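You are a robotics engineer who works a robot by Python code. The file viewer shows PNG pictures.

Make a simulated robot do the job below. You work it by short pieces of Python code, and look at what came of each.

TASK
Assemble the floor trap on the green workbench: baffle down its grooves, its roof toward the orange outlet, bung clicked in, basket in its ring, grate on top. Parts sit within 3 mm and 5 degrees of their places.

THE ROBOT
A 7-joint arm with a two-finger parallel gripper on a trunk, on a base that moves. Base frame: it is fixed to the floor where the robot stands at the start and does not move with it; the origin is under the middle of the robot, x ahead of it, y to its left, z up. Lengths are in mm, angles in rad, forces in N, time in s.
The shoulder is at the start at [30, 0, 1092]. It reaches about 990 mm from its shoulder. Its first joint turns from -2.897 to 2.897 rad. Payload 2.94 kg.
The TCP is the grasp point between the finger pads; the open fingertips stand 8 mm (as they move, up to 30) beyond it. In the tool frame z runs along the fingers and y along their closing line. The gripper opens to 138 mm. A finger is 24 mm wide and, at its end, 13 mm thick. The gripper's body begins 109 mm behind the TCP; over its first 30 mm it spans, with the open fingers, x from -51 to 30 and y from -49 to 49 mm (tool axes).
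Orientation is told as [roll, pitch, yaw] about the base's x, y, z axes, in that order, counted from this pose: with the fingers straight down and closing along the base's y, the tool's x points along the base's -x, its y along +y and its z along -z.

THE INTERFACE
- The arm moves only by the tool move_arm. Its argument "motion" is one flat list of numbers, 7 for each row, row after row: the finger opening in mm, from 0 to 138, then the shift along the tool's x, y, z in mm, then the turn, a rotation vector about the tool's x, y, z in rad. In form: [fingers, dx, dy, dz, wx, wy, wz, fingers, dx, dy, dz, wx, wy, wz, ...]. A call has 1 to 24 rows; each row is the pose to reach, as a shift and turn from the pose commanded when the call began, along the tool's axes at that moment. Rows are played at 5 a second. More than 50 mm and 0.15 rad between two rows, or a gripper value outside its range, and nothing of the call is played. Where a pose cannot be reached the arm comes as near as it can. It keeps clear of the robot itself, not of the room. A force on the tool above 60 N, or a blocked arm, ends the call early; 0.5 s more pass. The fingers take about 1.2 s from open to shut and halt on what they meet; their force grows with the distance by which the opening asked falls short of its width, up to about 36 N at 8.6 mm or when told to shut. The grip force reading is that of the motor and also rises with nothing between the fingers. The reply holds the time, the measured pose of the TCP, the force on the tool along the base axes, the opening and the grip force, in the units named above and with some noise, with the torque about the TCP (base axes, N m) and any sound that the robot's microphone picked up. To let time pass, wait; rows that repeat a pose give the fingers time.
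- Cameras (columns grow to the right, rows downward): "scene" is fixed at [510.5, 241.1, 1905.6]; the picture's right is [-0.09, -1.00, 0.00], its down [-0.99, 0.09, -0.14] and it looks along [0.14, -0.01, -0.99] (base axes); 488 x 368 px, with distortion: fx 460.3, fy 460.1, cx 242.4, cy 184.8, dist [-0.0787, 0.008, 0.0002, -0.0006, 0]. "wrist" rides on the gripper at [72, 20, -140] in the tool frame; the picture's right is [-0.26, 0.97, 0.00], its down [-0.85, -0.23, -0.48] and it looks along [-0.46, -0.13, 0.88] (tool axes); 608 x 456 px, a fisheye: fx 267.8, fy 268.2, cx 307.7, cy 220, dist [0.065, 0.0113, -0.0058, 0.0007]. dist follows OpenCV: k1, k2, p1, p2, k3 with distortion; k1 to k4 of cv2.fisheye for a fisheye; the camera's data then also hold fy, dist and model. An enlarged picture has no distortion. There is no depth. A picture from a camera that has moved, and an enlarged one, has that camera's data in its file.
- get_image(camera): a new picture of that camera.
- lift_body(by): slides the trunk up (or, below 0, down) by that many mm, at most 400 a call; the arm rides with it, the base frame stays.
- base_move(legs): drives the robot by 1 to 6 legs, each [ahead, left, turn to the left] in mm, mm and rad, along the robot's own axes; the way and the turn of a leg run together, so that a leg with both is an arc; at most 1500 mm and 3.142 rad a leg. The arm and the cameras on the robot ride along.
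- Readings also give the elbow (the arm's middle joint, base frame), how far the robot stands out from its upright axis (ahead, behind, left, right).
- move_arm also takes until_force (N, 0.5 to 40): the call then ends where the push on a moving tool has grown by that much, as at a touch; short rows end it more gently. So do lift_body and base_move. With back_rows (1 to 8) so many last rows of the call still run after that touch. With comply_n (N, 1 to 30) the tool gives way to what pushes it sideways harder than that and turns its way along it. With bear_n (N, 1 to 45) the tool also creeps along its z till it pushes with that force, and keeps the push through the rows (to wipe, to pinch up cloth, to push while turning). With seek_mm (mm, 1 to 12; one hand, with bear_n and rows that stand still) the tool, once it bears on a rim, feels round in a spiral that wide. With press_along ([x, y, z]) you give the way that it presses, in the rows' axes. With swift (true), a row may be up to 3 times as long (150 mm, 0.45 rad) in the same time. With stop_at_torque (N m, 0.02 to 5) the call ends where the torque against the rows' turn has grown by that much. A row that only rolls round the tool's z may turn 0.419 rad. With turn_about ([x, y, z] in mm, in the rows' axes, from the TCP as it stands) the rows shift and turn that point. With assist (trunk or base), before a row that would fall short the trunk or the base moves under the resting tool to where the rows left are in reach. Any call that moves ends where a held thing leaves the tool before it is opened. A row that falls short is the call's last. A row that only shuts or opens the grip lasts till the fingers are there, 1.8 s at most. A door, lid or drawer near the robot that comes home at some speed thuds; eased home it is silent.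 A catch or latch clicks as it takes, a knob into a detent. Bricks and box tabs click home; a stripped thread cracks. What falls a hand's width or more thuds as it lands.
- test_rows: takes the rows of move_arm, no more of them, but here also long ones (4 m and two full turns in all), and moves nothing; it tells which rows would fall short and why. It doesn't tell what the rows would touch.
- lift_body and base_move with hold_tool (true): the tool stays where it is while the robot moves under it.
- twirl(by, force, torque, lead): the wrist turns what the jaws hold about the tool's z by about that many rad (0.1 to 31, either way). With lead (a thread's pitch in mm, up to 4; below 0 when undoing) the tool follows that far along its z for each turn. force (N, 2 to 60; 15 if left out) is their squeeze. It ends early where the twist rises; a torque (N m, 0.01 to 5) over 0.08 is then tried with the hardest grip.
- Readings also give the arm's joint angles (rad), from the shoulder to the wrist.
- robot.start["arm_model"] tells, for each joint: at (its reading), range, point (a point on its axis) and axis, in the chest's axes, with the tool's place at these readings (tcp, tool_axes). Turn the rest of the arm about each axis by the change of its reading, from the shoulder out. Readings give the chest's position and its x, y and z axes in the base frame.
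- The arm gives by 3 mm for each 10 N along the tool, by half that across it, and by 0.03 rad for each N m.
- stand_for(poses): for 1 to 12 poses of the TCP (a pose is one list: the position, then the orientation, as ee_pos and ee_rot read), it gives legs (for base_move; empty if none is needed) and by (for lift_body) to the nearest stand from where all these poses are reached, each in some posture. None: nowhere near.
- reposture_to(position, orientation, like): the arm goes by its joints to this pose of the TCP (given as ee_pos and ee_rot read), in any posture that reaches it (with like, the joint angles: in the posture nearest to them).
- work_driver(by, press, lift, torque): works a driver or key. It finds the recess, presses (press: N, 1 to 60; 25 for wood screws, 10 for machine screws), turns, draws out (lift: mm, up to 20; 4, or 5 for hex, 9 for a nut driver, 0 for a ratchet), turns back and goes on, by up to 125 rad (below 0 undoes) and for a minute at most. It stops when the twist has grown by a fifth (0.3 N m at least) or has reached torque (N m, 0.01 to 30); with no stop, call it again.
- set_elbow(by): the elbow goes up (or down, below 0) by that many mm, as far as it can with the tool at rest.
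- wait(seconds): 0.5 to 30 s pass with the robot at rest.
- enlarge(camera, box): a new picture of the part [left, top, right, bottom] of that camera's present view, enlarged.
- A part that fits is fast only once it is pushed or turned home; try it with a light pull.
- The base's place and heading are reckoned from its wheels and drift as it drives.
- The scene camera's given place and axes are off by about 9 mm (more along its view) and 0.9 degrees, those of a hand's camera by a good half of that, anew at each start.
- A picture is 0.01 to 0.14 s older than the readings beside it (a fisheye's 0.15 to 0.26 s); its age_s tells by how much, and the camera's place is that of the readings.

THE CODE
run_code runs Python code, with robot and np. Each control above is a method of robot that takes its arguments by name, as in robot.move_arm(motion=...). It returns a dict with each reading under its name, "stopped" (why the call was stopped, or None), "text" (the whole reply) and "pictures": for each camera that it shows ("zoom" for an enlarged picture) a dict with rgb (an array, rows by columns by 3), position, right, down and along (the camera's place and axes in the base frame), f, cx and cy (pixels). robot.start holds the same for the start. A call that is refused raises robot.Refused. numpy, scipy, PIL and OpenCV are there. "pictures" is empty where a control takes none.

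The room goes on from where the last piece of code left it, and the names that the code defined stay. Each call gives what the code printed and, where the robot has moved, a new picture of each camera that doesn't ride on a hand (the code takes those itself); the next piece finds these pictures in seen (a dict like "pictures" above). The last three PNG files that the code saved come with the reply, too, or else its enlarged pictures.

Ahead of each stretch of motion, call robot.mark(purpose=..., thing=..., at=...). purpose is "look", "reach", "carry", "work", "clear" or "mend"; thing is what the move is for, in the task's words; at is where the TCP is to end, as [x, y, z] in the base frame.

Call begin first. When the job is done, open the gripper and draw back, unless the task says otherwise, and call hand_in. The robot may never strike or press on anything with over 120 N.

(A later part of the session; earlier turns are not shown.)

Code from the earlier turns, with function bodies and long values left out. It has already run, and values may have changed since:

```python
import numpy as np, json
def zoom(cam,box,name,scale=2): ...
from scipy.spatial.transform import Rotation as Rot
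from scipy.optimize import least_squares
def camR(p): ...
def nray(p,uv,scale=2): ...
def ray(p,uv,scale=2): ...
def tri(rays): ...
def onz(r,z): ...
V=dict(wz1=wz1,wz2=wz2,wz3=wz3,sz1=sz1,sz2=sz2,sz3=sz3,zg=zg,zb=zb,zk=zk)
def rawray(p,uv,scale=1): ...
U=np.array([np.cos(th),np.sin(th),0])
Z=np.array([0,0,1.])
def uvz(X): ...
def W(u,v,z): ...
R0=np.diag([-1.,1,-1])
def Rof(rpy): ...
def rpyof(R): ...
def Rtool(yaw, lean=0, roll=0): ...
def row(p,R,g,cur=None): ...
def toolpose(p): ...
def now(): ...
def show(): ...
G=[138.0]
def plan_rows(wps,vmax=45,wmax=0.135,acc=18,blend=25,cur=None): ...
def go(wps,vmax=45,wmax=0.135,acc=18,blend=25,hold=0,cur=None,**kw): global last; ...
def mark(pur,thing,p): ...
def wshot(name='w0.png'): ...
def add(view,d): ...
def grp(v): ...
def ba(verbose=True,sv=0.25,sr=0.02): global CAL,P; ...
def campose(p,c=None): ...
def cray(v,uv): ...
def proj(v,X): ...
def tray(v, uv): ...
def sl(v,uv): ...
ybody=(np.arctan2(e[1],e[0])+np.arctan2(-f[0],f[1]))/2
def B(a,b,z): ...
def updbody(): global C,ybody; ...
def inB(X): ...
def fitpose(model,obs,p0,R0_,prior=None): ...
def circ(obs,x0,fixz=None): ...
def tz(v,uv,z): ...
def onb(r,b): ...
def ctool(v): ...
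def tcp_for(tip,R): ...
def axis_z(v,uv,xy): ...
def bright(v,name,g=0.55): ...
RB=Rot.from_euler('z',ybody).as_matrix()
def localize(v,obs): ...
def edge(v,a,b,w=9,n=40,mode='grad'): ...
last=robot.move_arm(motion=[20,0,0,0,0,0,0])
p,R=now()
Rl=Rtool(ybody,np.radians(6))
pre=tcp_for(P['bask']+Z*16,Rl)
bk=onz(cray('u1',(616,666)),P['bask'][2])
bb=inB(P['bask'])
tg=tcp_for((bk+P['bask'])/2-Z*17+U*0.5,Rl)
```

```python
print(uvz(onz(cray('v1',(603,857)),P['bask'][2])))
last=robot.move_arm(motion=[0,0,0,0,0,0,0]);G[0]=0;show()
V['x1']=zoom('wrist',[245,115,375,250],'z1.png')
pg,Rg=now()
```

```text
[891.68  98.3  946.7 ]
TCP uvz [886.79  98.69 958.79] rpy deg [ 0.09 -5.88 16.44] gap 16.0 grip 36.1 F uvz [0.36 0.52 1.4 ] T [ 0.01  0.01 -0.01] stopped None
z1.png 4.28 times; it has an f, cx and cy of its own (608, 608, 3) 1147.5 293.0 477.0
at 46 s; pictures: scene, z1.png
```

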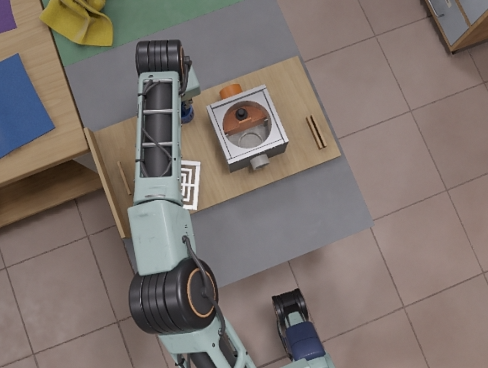

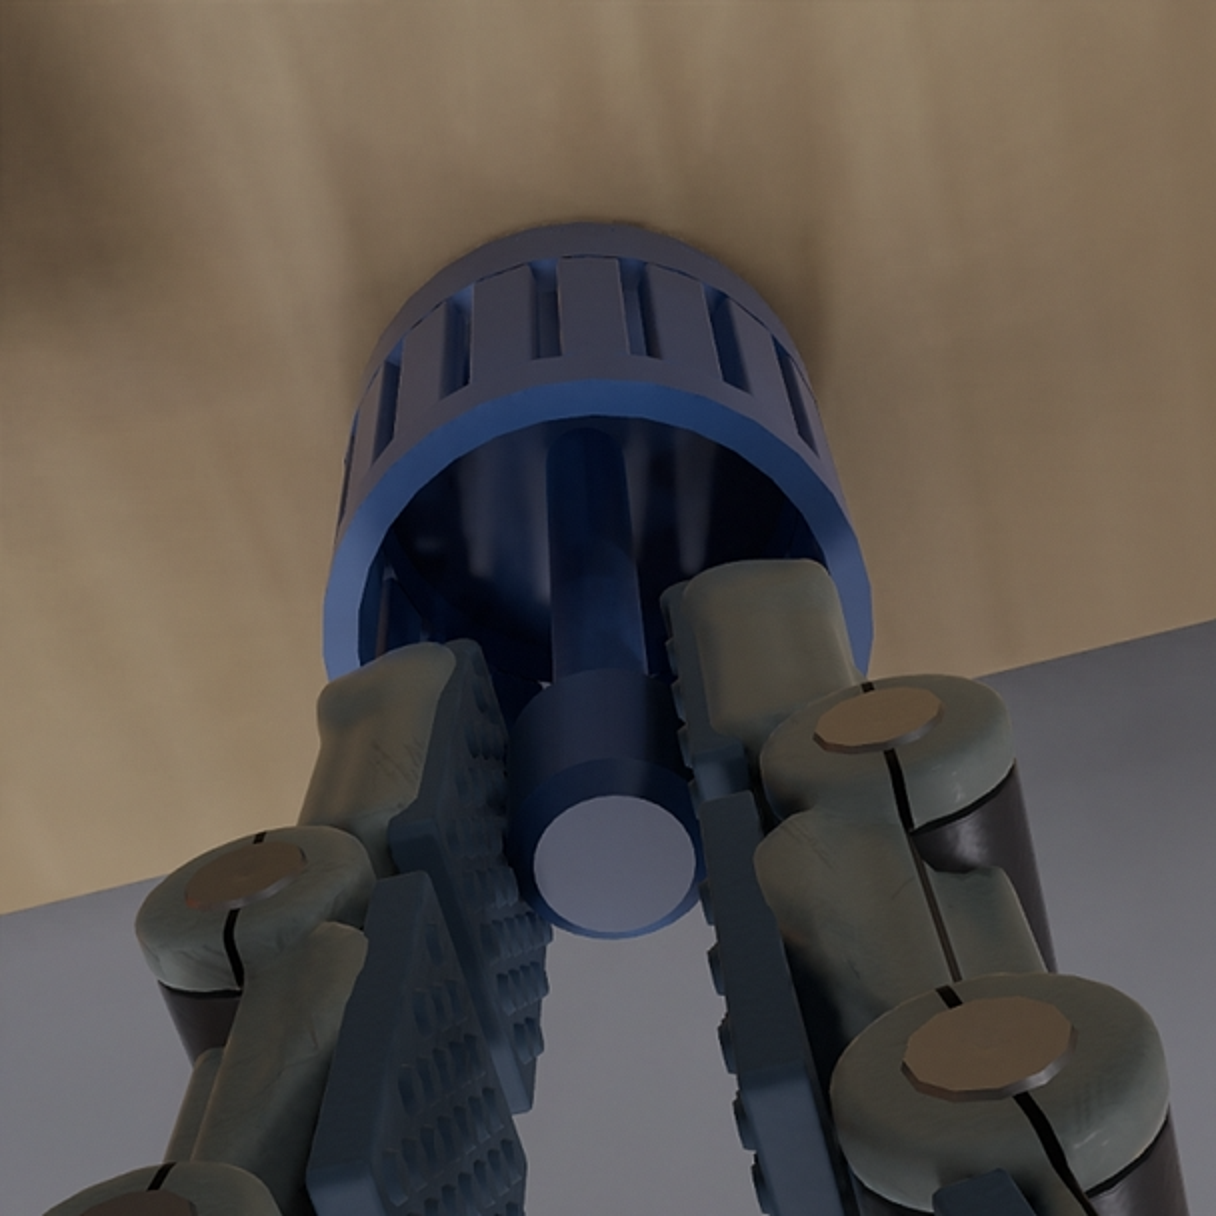

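```python
ktop=onz(cray('x1',(615,865)),P['bask'][2]);KT=Rg.T@(ktop-pg);print(KT)
zb_=P['body_b_nl'][2];H=P['bask'][2]-zb_;print('height',H)
hov=B(-21.5,0,977+H)-Rg@KT;print(uvz(hov))
wps=[(pg+W(-5,0,50),Rg,0),(W(838,88,1092),Rg,0),(hov+W(3,5,27),Rg,0),(hov,Rg,0)]
print(robot.test_rows(motion=sum(plan_rows(wps,36,0.135,11,16),[]))['text'])
mark('carry','basket',hov)
go(wps,acc=11,blend=16,vmax=36)
V['y1']=zoom('wrist',[245,115,375,250],'z1.png')
V['y2']=zoom('wrist',[195,70,425,300],'z2.png')
```

```text
[-3.05  0.44 12.47]
height 79.35486510604983
[ 762.58  -17.87 1068.44]
every row is in reach
12 rows; clock 48.4
TCP uvz [ 764.36  -16.53 1068.73] rpy deg [ 0.06 -5.84 16.4 ] gap 16.0 grip 35.6 F uvz [-0.07  0.12  0.  ] T [0.04 0.03 0.02] stopped None
z1.png 4.28 times; it has an f, cx and cy of its own (608, 608, 3) 1147.5 293.0 477.0
z2.png 2.29 times; it has an f, cx and cy of its own (608, 608, 3) 613.2 297.0 403.3
at 48 s; pictures: scene, z1.png, z2.png
```

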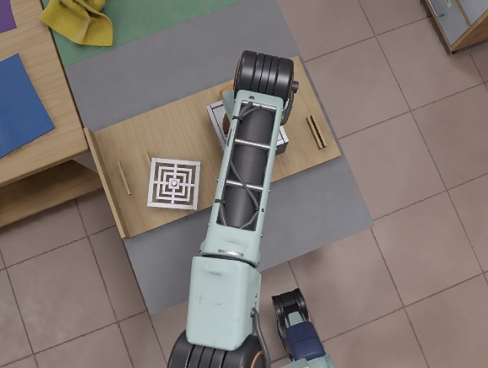

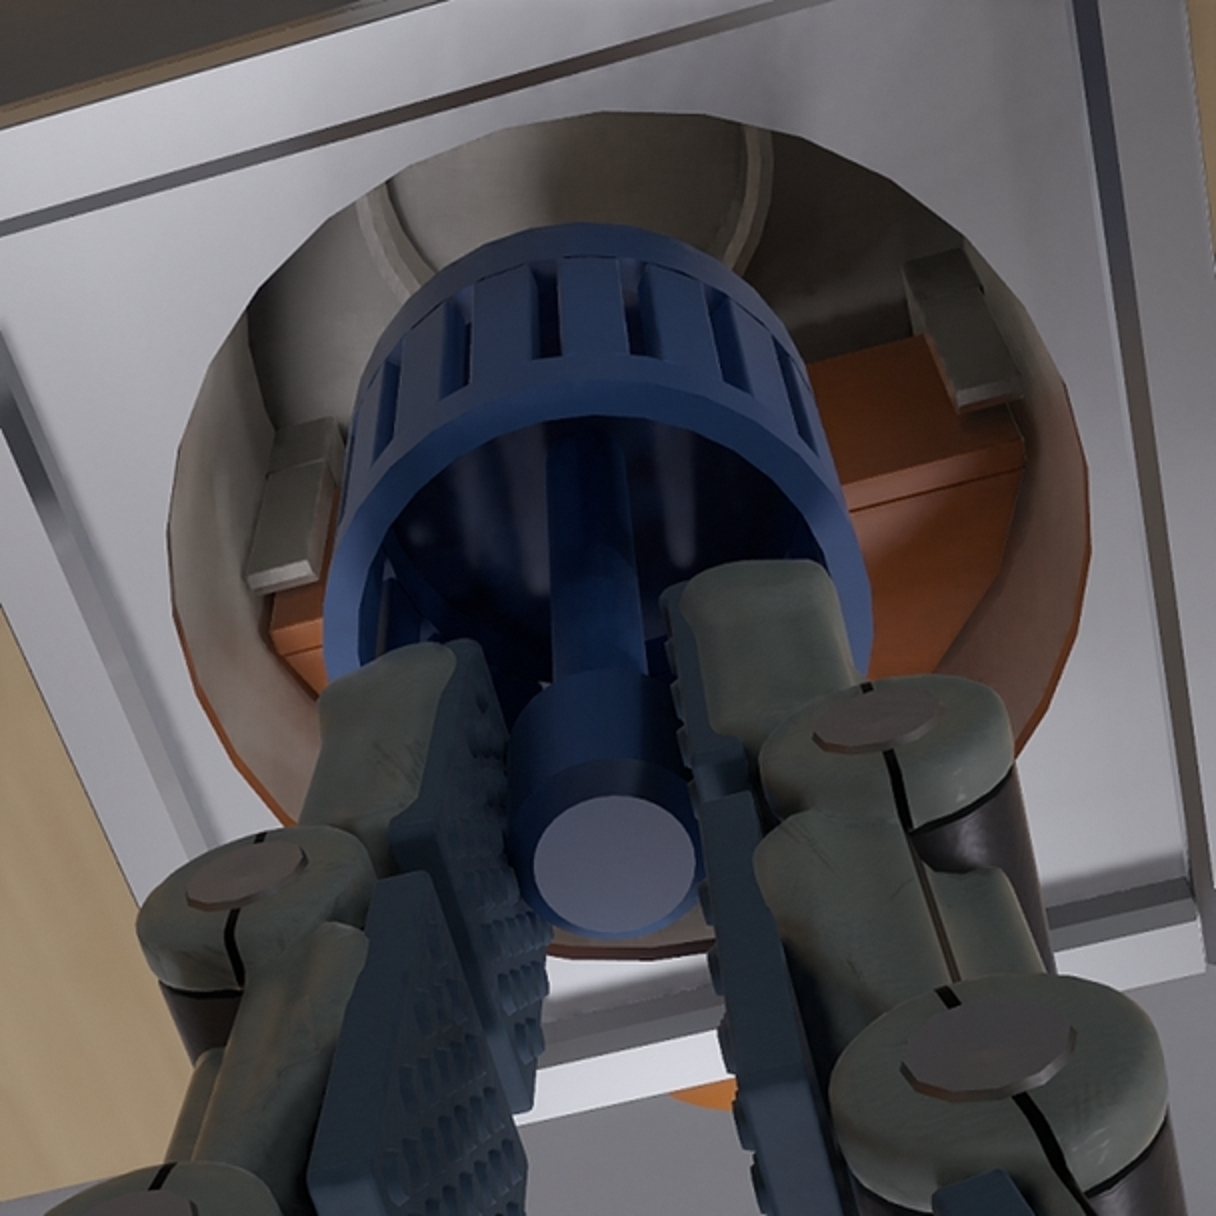

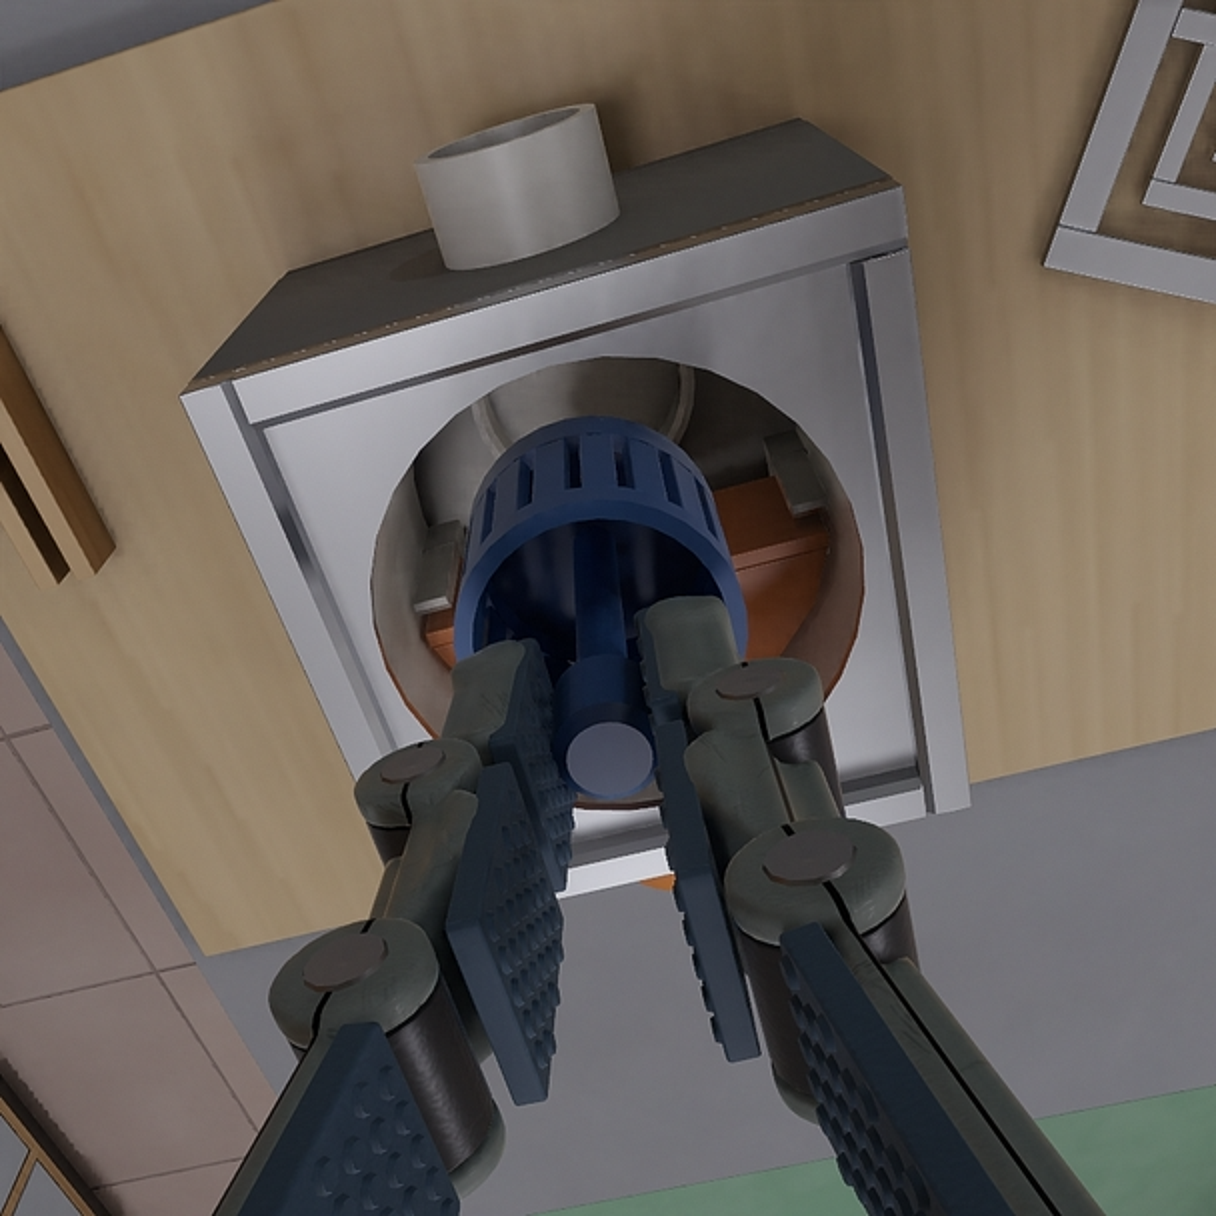

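```python
pt,Rt=localize('y2',[('y2','body_t_nr',(180,396)),('y2','body_t_nl',(902,186)),('y2','body_t_fl',(971,806)),('y2','body_b_nr',(288,271)),('y2','body_b_nl',(800,119)),('y2','g4',(1044,266))])
# basket axis in the tool frame from its rim and lower band
def fitcirc_tool(v,pts,r,c0,ax):
    def f(x):
        out=[]
        for uv in pts:
            o,d=tray(v,uv);X=o+d*((x-o)@ax)/(d@ax);out.append(np.linalg.norm(X-x)-r)
        return out+[((x-c0)@ax)*0.3]
    so=least_squares(f,c0);return so.x,np.abs(so.fun).max()
axT=Rg.T@Z
rimc,e1=fitcirc_tool('y1',[(323,620),(873,600),(600,379),(420,440),(790,440),(340,545),(854,527)],23.93,KT-axT*36,axT)
botc,e2=fitcirc_tool('y1',[(590,222),(480,246),(700,247),(405,305),(775,312)],23.93,KT-axT*(H-1.5),axT)
print(e1,e2,inB(pt+Rt@KT),inB(pt+Rt@rimc),inB(pt+Rt@botc),inB(pt+Rt@(KT-axT*H)))
bot=inB(pt+Rt@botc)
d=np.array([-24.0,-0.1,898])-bot;print(d)
assert np.linalg.norm(d[:2])<7
p,R=now();tg=p+RB@d
mark('carry','basket',tg)
go([(tg,R,0)],vmax=14,acc=6)
V['aa1']=zoom('wrist',[245,115,375,250],'z1.png');bright('aa1','z1.png',0.7)
V['aa2']=zoom('wrist',[155,60,455,360],'z2.png')
```

```text
loc: shift [-0.36 -0.96 -0.43] [-0.03 -0.1   0.03] res 1.507795299622742
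0.22784077279077053 0.11736572130400802 [ -20.07    0.35 1056.21] [ -20.57    0.32 1020.56] [-20.42   0.03 978.33] [-20.01   0.23 976.86]
[ -3.58  -0.13 -80.33]
8 rows; clock 50.3
TCP uvz [760.19 -16.59 986.6 ] rpy deg [ 0.01 -6.01 16.46] gap 16.0 grip 35.7 F uvz [0.55 0.47 0.  ] T [-0.01  0.    0.01] stopped None
z1.png 4.28 times; it has an f, cx and cy of its own (608, 608, 3) 1147.5 293.0 477.0
z2.png 1.66 times; it has an f, cx and cy of its own (608, 608, 3) 444.8 310.5 328.0
at 50 s; pictures: scene, z1.png, z2.png
```

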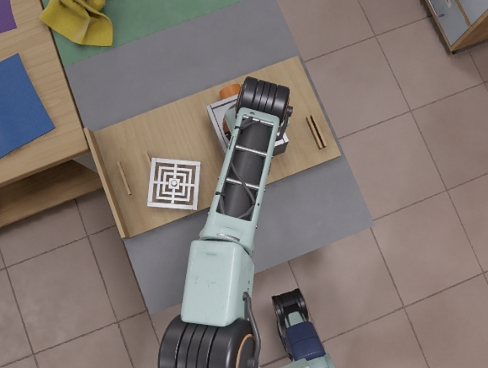

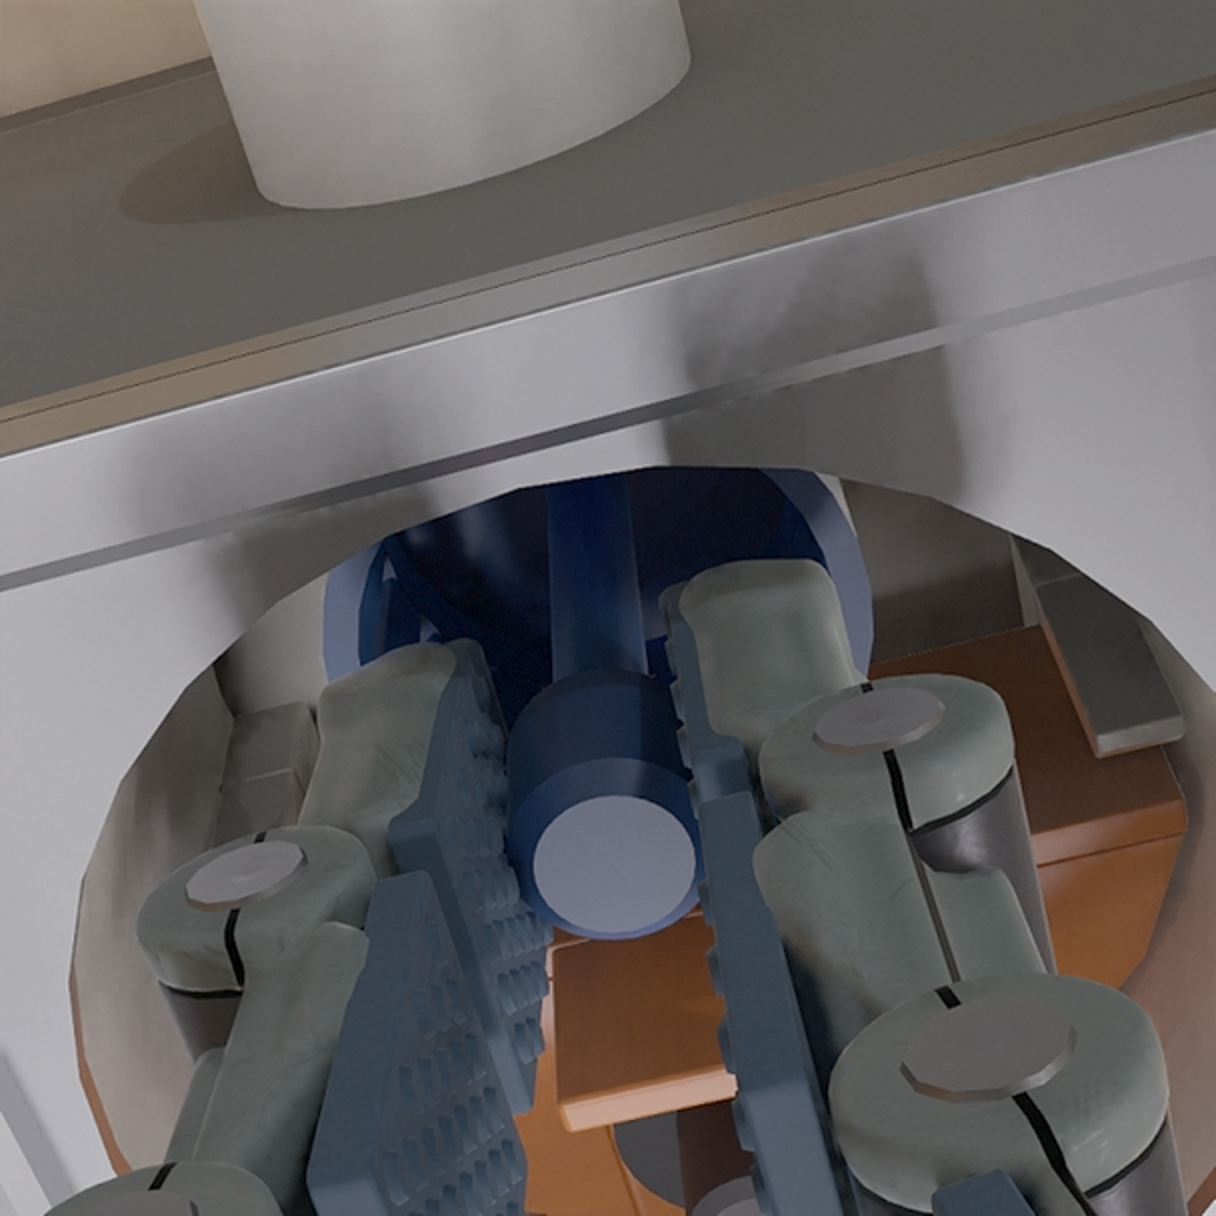

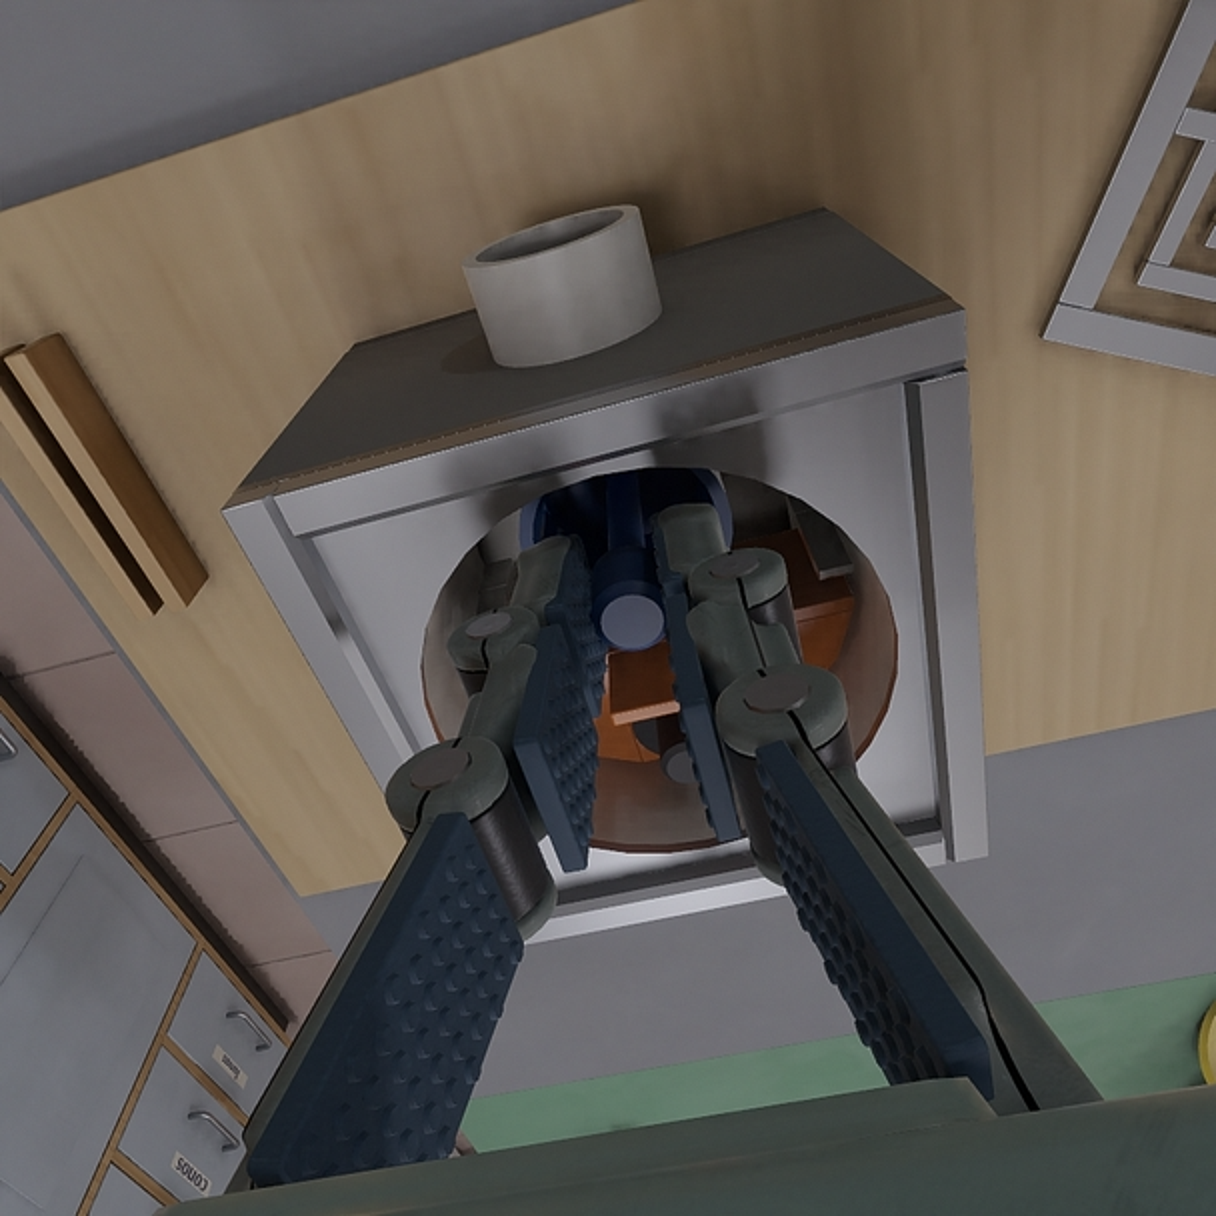

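```python
pt,Rt=localize('aa2',[('aa2','body_t_nr',(220,511)),('aa2','body_t_nl',(964,308)),('aa2','body_t_fl',(989,856)),('aa2','body_b_nr',(354,343)),('aa2','body_b_nl',(824,207)),('aa2','g4',(1042,337))])
bot=inB(pt+Rt@botc);print(bot)
d=np.array([-24.0,-0.1,bot[2]])-bot;print(d);assert np.linalg.norm(d)<3
p,R=now();pa=p
tg=p+RB@d-Z*(bot[2]-1.5-880.5+5)
mark('carry','basket',tg+Z*5)
go([(p+RB@d-Z*3,R,0),(tg,R,0)],vmax=3.5,acc=5,blend=0,until_force=5)
print(last['text'])
V['ab1']=zoom('wrist',[245,115,375,250],'z1.png');bright('ab1','z1.png',0.7)
V['ab2']=zoom('wrist',[155,60,455,360],'z2.png')
print('bottom z',bot[2]-1.5+(now()[0]-pa)[2])
```

```text
loc: shift [-0.54 -1.35  2.17] [-0.   -0.03 -0.04] res 0.7375167791519254
[-24.6   -0.4  898.81]
[0.6 0.3 0. ]
7 rows; clock 52.3
TCP uvz [760.06 -16.6  972.42] rpy deg [-0.05 -6.08 16.49] gap 16.0 grip 35.6 F uvz [-0.37 -0.21  0.8 ] T [0.01 0.01 0.03] stopped stopped in row 7: the force on the tool changed by as much as was asked; the commanded pose now lies on the row's line, as far along as the tool got
clock: 52.3
ee_pos: [735.6, 193.3, 971.8]
ee_rot: [0.0, -0.107, 0.286]
ft_force: [-0.3, -0.3, 0.8]
ft_torque: [0.01, 0.01, 0.03]
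finger_gap: 16.0
grip_force: 35.6
joint angles: [-0.133, 0.639, -0.658, 1.527, 0.487, 1.035, -0.649]
elbow: [390.9, 279.2, 1367.0]
joints allow a turn about the tool's z of: [4.014, -3.316]
trunk travel left (down, up): [-313.0, 140.0]
robot x, y, heading: [136.7, 196.7, 0.284]
stands out: [610.0, 283.0, 283.0, 283.0]
chest position: [138.8, 195.8, 1092.4]
chest axes: [[0.9603, 0.2789, 0.0001], [-0.2789, 0.9603, 0.0], [-0.0001, 0.0, 1.0]]
stopped in row 7: the force on the tool changed by as much as was asked; the commanded pose now lies on the row's line, as far along as the tool got
z1.png 4.28 times; it has an f, cx and cy of its own (608, 608, 3) 1147.5 293.0 477.0
z2.png 1.66 times; it has an f, cx and cy of its own (608, 608, 3) 444.8 310.5 328.0
bottom z 883.1347000103686
at 52 s; pictures: scene, z1.png, z2.png
```

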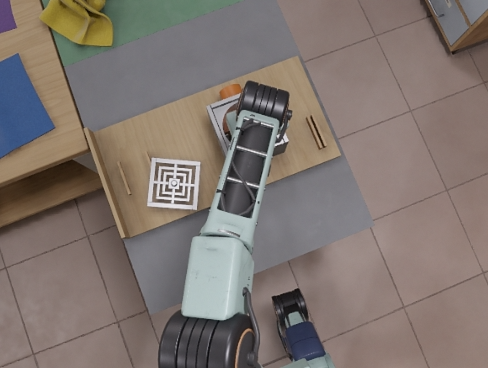

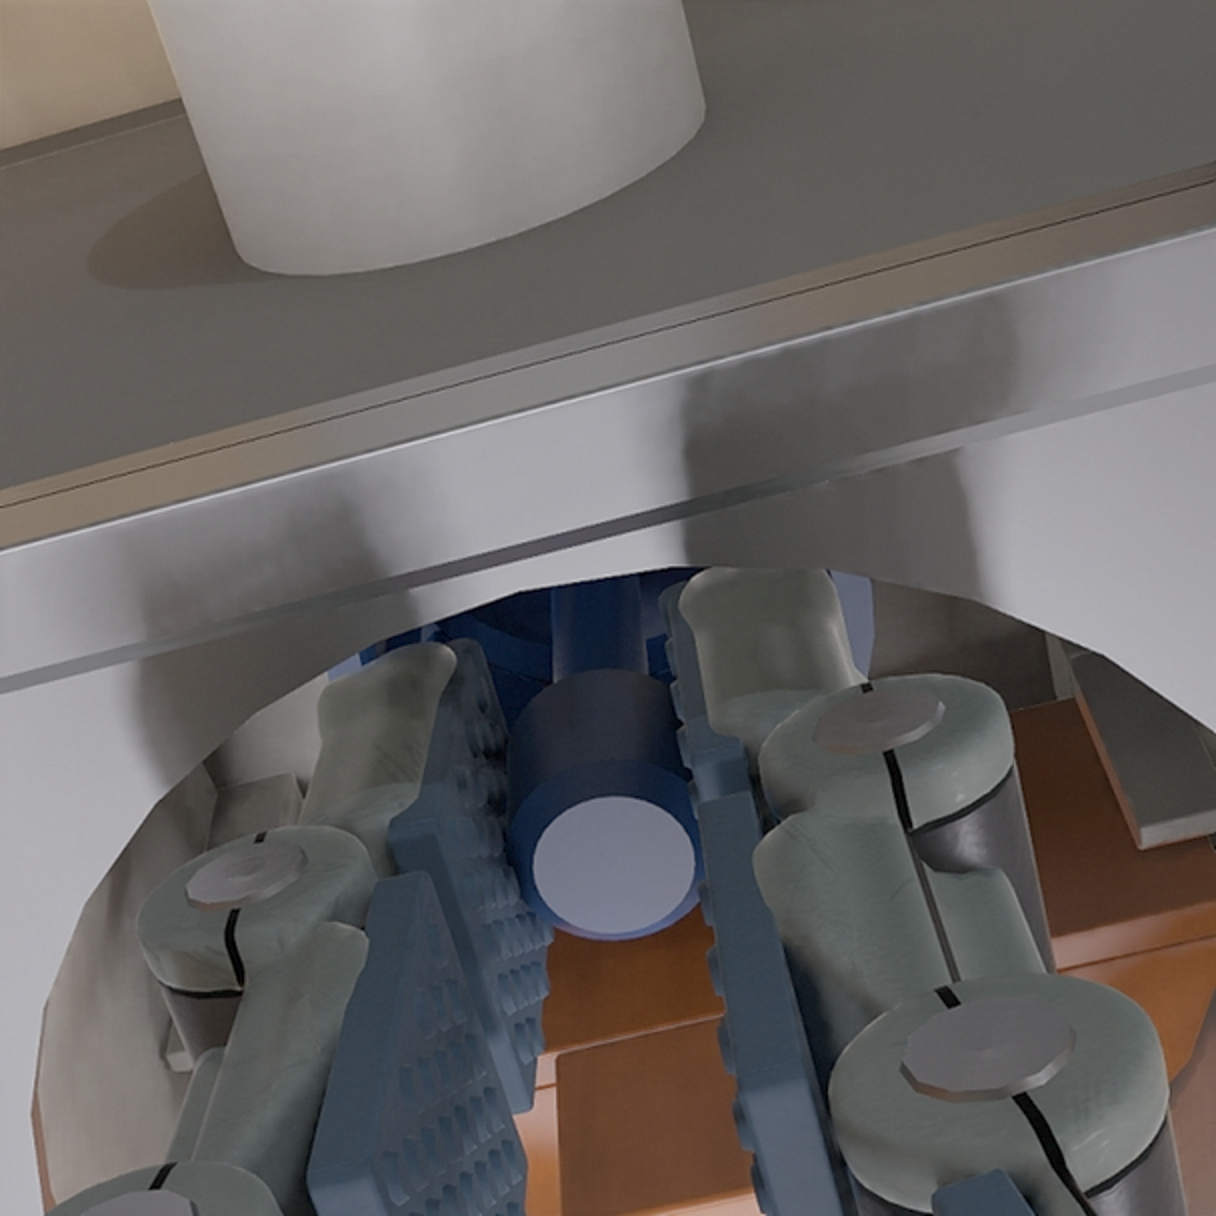

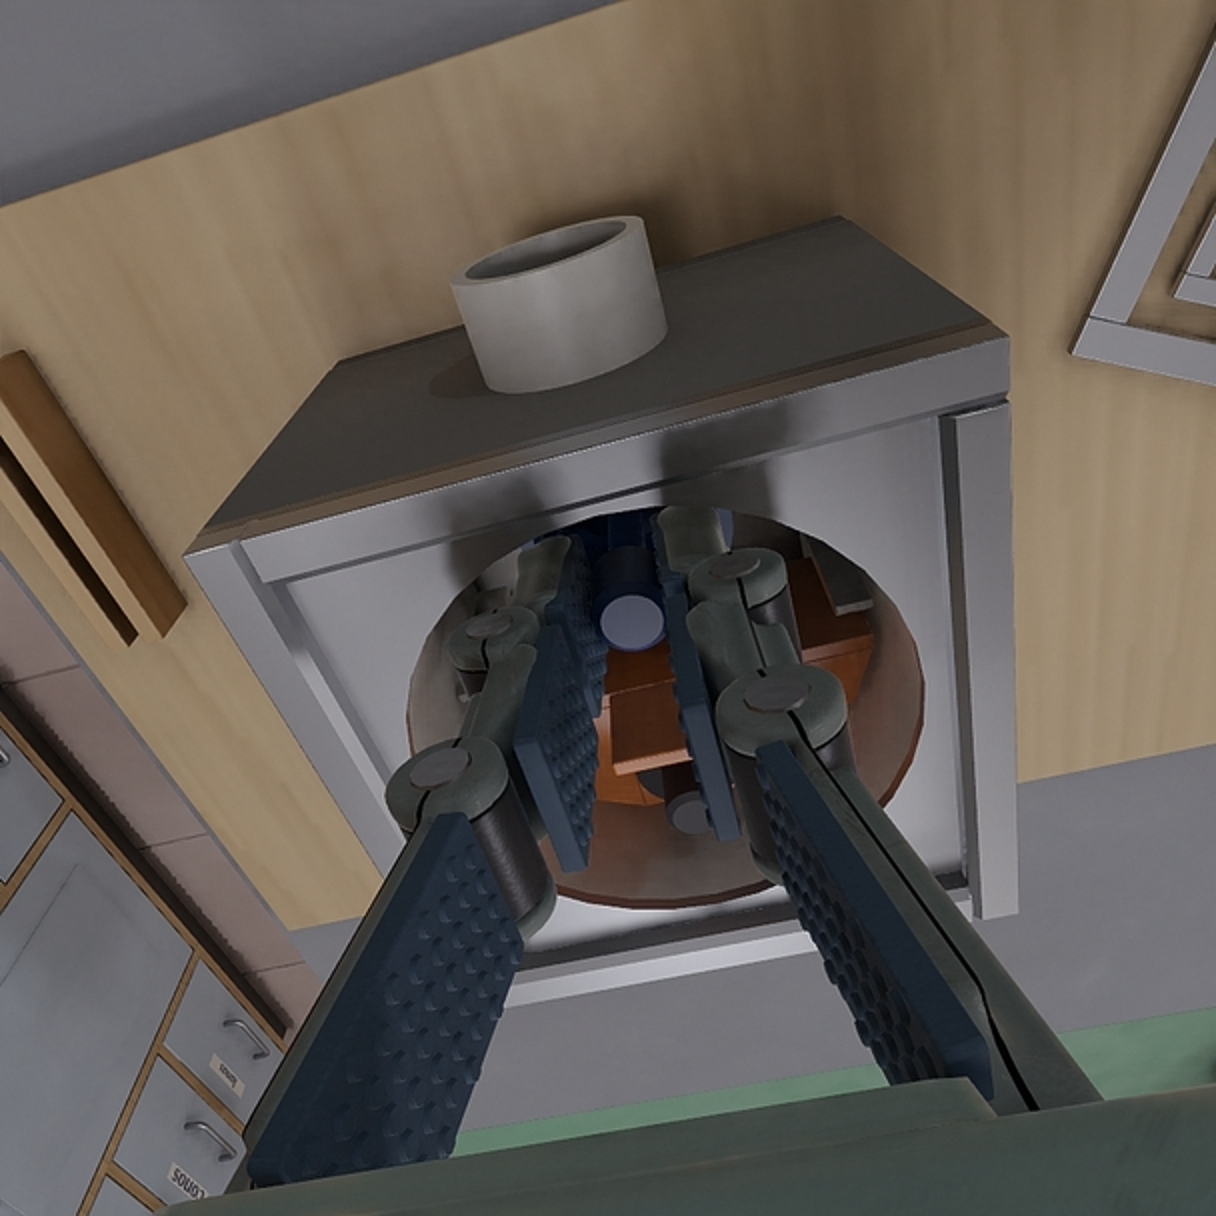

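```python
pt,Rt=localize('ab2',[('ab2','body_t_nr',(183,556)),('ab2','body_t_nl',(1009,336)),('ab2','body_t_fl',(1018,914)),('ab2','body_b_nr',(338,360)),('ab2','body_b_nl',(840,215)),('ab2','g4',(1069,352))])
b_=inB(pt+Rt@(KT-axT*H));print('basket bottom',b_,'top',inB(pt+Rt@KT))
print('floor',circ({'b2':[(300,531),(400,564),(520,577),(640,564),(740,529),(850,453),(920,370)],'sz3':[(480,232),(380,252),(290,307),(590,250),(660,288)],'c2':[(430,384),(500,365),(560,327),(610,277)]},[0,0,51,880]))
gc=(P['g1']+P['g2']+P['g3']+P['g4'])/4
ga=P['g3']+P['g4']-P['g1']-P['g2'];gb=P['g2']+P['g3']-P['g1']-P['g4']
print('grate size',np.linalg.norm(ga)/2,np.linalg.norm(gb)/2)
M=np.array([ga/np.linalg.norm(ga),gb/np.linalg.norm(gb),np.cross(ga,gb)/np.linalg.norm(np.cross(ga,gb))]).T
u_,_,v_=np.linalg.svd(M);RG=u_@v_
print(uvz(gc),np.degrees(Rot.from_matrix(RG).as_euler('xyz')),'knob',RG.T@(P['gk']-gc))
def onplane(r,c,n):
    o,d=r;return o+d*((c-o)@n)/(d@n)
for uv,v in [((207,440),'n2'),((897,216),'n2'),((966,848),'n2'),((124,340),'f1')]: print('recess corner',inB(onz(cray(v,uv),967)))
if b_[2]<884:
    p,R=now();mark('clear','basket',p)
    last=robot.move_arm(motion=[24,0,0,0,0,0,0]);G[0]=24;show()
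    V['ac1']=zoom('wrist',[245,115,375,250],'z1.png');bright('ac1','z1.png',0.7)
```

```text
loc: shift [-0.06 -1.62 -1.33] [ 0.09 -0.06 -0.05] res 1.6290004690455981
basket bottom [-23.63  -0.45 879.67] top [-24.02  -0.36 959.03]
floor (array([ -0.43,  -0.35,  51.23, 881.26]), np.float64(0.5702224920710393))
grate size 109.0160794801126 109.41158931531335
[744.19 174.06 877.45] [ 7.63 -0.1  -8.93] knob [-0.36 -0.1  12.46]
recess corner [-55.53 -55.86 967.  ]
recess corner [-54.97  56.37 967.  ]
recess corner [ 53.32  55.59 967.  ]
recess corner [-56.45  55.47 967.  ]
TCP uvz [759.95 -16.55 972.31] rpy deg [-0.04 -6.07 16.49] gap 24.3 grip 0.0 F uvz [-0.32 -0.01  0.8 ] T [ 0.01  0.02 -0.01] stopped None
z1.png 4.28 times; it has an f, cx and cy of its own (608, 608, 3) 1147.5 293.0 477.0
at 53 s; pictures: scene, z1.png
```

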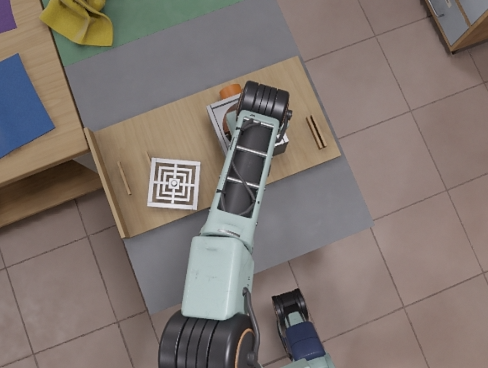

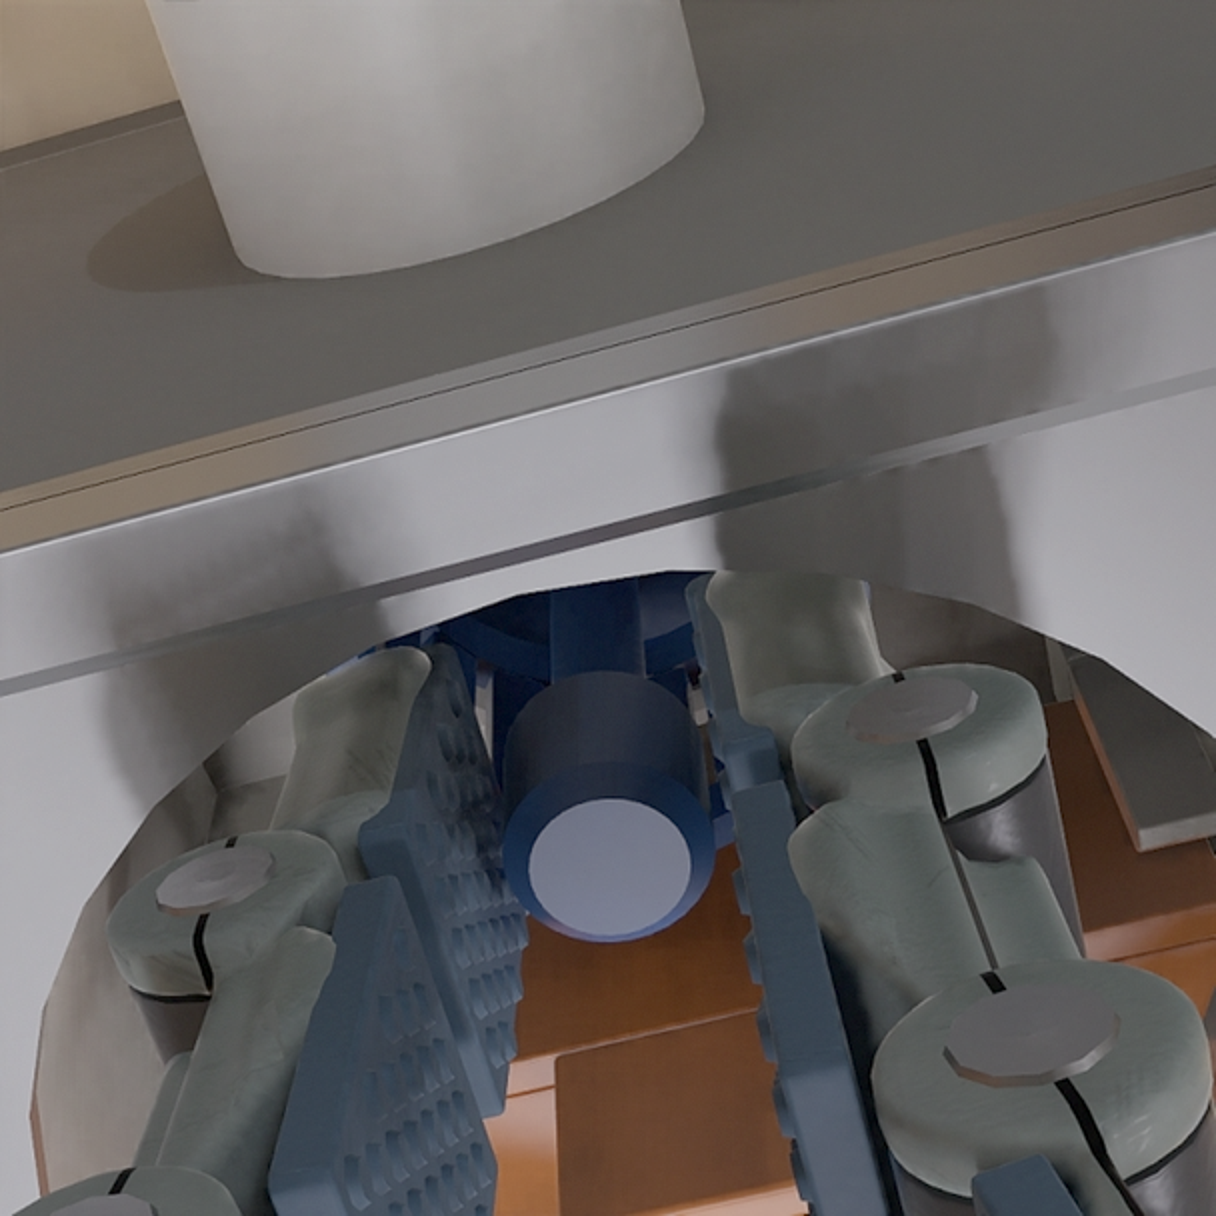

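```python
p,R=now()
Rgr=RG@R0;nG=RG[:,2]
pre=tcp_for(gc+nG*30,Rgr)
wps=[(p+Z*66,R,24),(W(748,135,1025),Rgr,40),(pre,Rgr,44)]
print(robot.test_rows(motion=sum(plan_rows(wps,38,0.135,11,18),[]))['text'])
mark('reach','grate',pre)
go(wps,acc=11,vmax=38,blend=18)
V['ad1']=zoom('wrist',[205,85,415,295],'z1.png')
V['sad']=zoom('scene',[200,82,295,165],'z2.png')
V['sad2']=zoom('scene',[120,140,220,215],'z3.png')
print(uvz(pre))
```

```text
every row is in reach
12 rows; clock 55.8
TCP uvz [740.89 166.59 936.92] rpy deg [ 7.68 -0.14 -9.06] gap 44.9 grip 0.0 F uvz [ 0.36 -0.21 -0.2 ] T [ 0.   -0.06  0.01] stopped None
z1.png 2.58 times; it has an f, cx and cy of its own (608, 608, 3) 690.3 296.5 396.2
z2.png 4.45 times; it has an f, cx and cy of its own (372, 488, 3) 2049.4 220.9 460.4
z3.png 4.85 times; it has an f, cx and cy of its own (372, 488, 3) 2230.4 596.4 221.7
[740.73 166.88 936.92]
at 56 s; pictures: scene, z1.png, z2.png, z3.png
```

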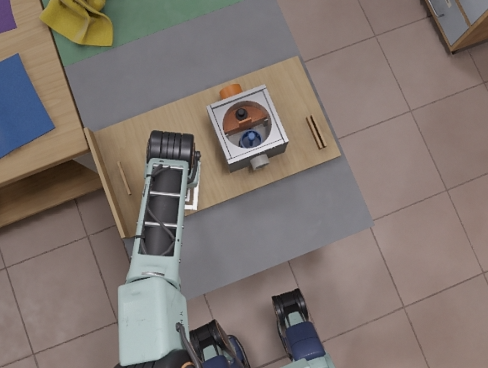

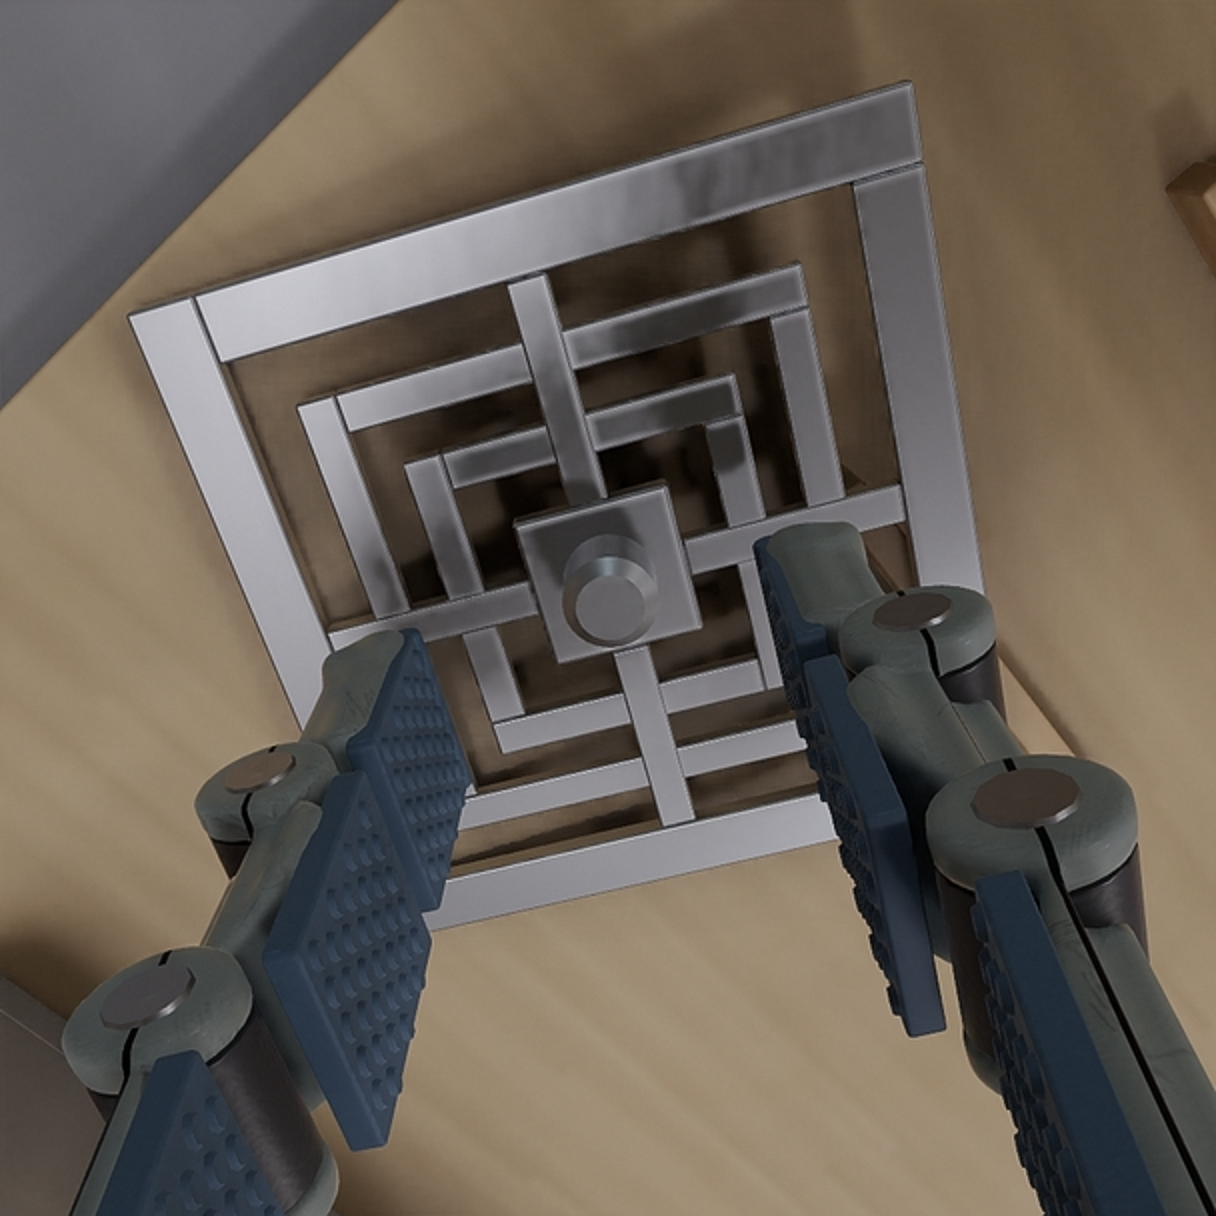

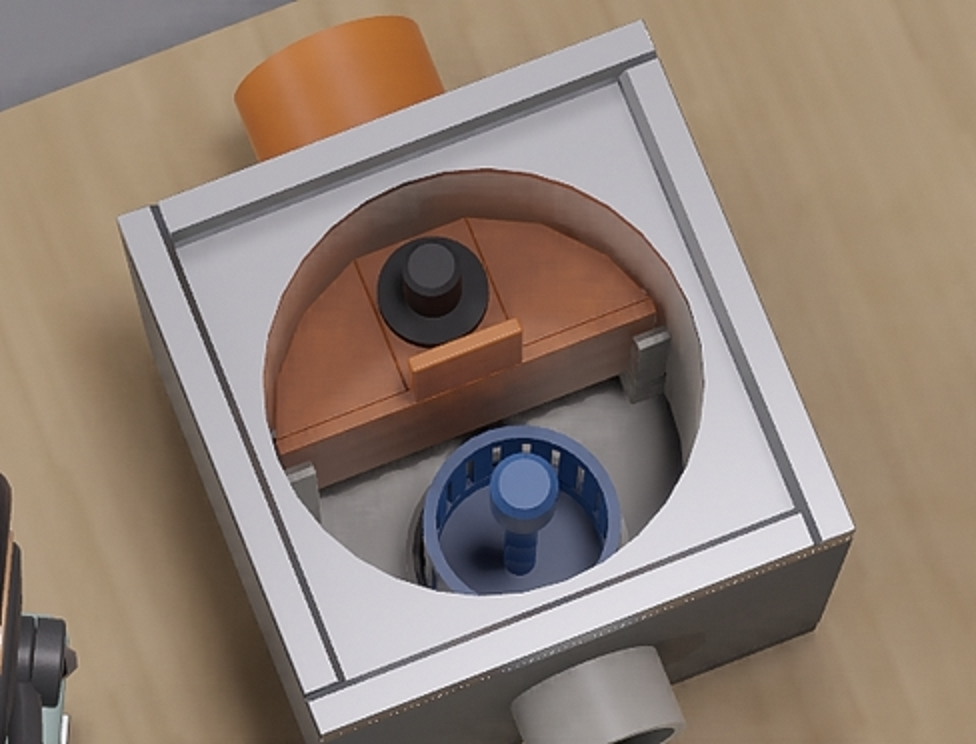

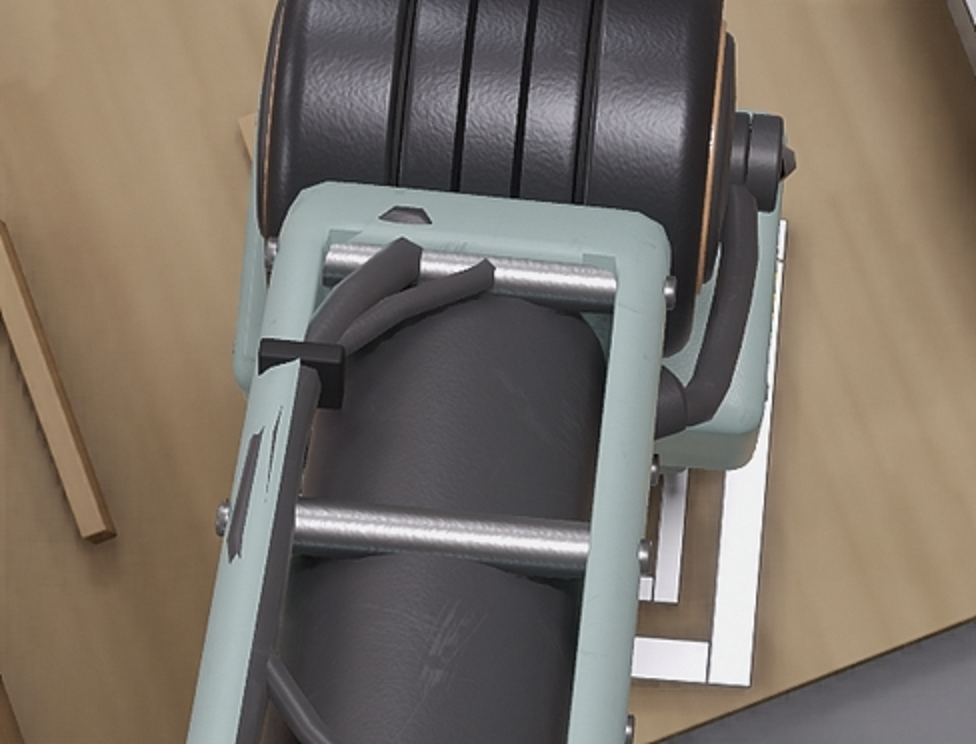

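```python
print('basket knob',inB(onz(cray('sad',(523,483)),959.5)))
GM={'g1':np.array([-54.6,-54.6,0]),'g2':np.array([-54.6,54.6,0]),'g3':np.array([54.6,54.6,0]),'g4':np.array([54.6,-54.6,0]),'gk':np.array([0,0,12.4])}
def fitgrate(v,pts,lines,z0):
    def f(x):
        R=Rot.from_rotvec(x[3:]).as_matrix()@R0;out=[]
        for k,uv in pts.items():
            o,d=tray(v,uv);q=x[:3]+R@GM[k]-o;out+=list(np.cross(q/np.linalg.norm(q),d)*V[v]['f']*2)
        for (a,b),uvs in lines.items():
            for uv in uvs:
                o,d=tray(v,uv);n=np.cross(x[:3]+R@GM[a]-o,x[:3]+R@GM[b]-o);out.append(n@d/np.linalg.norm(n)*V[v]['f']*2)
        return out
    so=least_squares(f,[0,0,z0,0,0,0]);print('grate in tool',so.x[:3],np.degrees(so.x[3:]),'res',np.abs(so.fun).max())
    return so.x[:3],Rot.from_rotvec(so.x[3:]).as_matrix()@R0
c,Rq=fitgrate('ad1',{'g1':(127,316),'g2':(911,81),'gk':(610,607)},{('g3','g4'):[(440,927),(830,839)],('g1','g4'):[(298,720)],('g2','g3'):[(983,580)]},60)
p,R=now()
tg=p+R@c+nG*31.0;print(uvz(tg))
mark('reach','grate',tg)
go([(tg,Rgr,36)],vmax=5,acc=6,until_force=4)
V['ae1']=zoom('wrist',[205,85,415,295],'z1.png')
```

```text
basket knob [-24.17  -0.32 959.5 ]
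grate in tool [ 0.98  1.63 58.93] [-0.15  0.49 -0.14] res 0.7071085484926672
[742.39 171.83 909.46]
7 rows; clock 57.6
TCP uvz [741.58 171.79 908.84] rpy deg [ 7.57 -0.08 -9.02] gap 36.0 grip 0.1 F uvz [-1.97 -1.41  2.4 ] T [-0.03  0.07  0.01] stopped None
z1.png 2.58 times; it has an f, cx and cy of its own (608, 608, 3) 690.3 296.5 396.2
at 58 s; pictures: scene, z1.png
```

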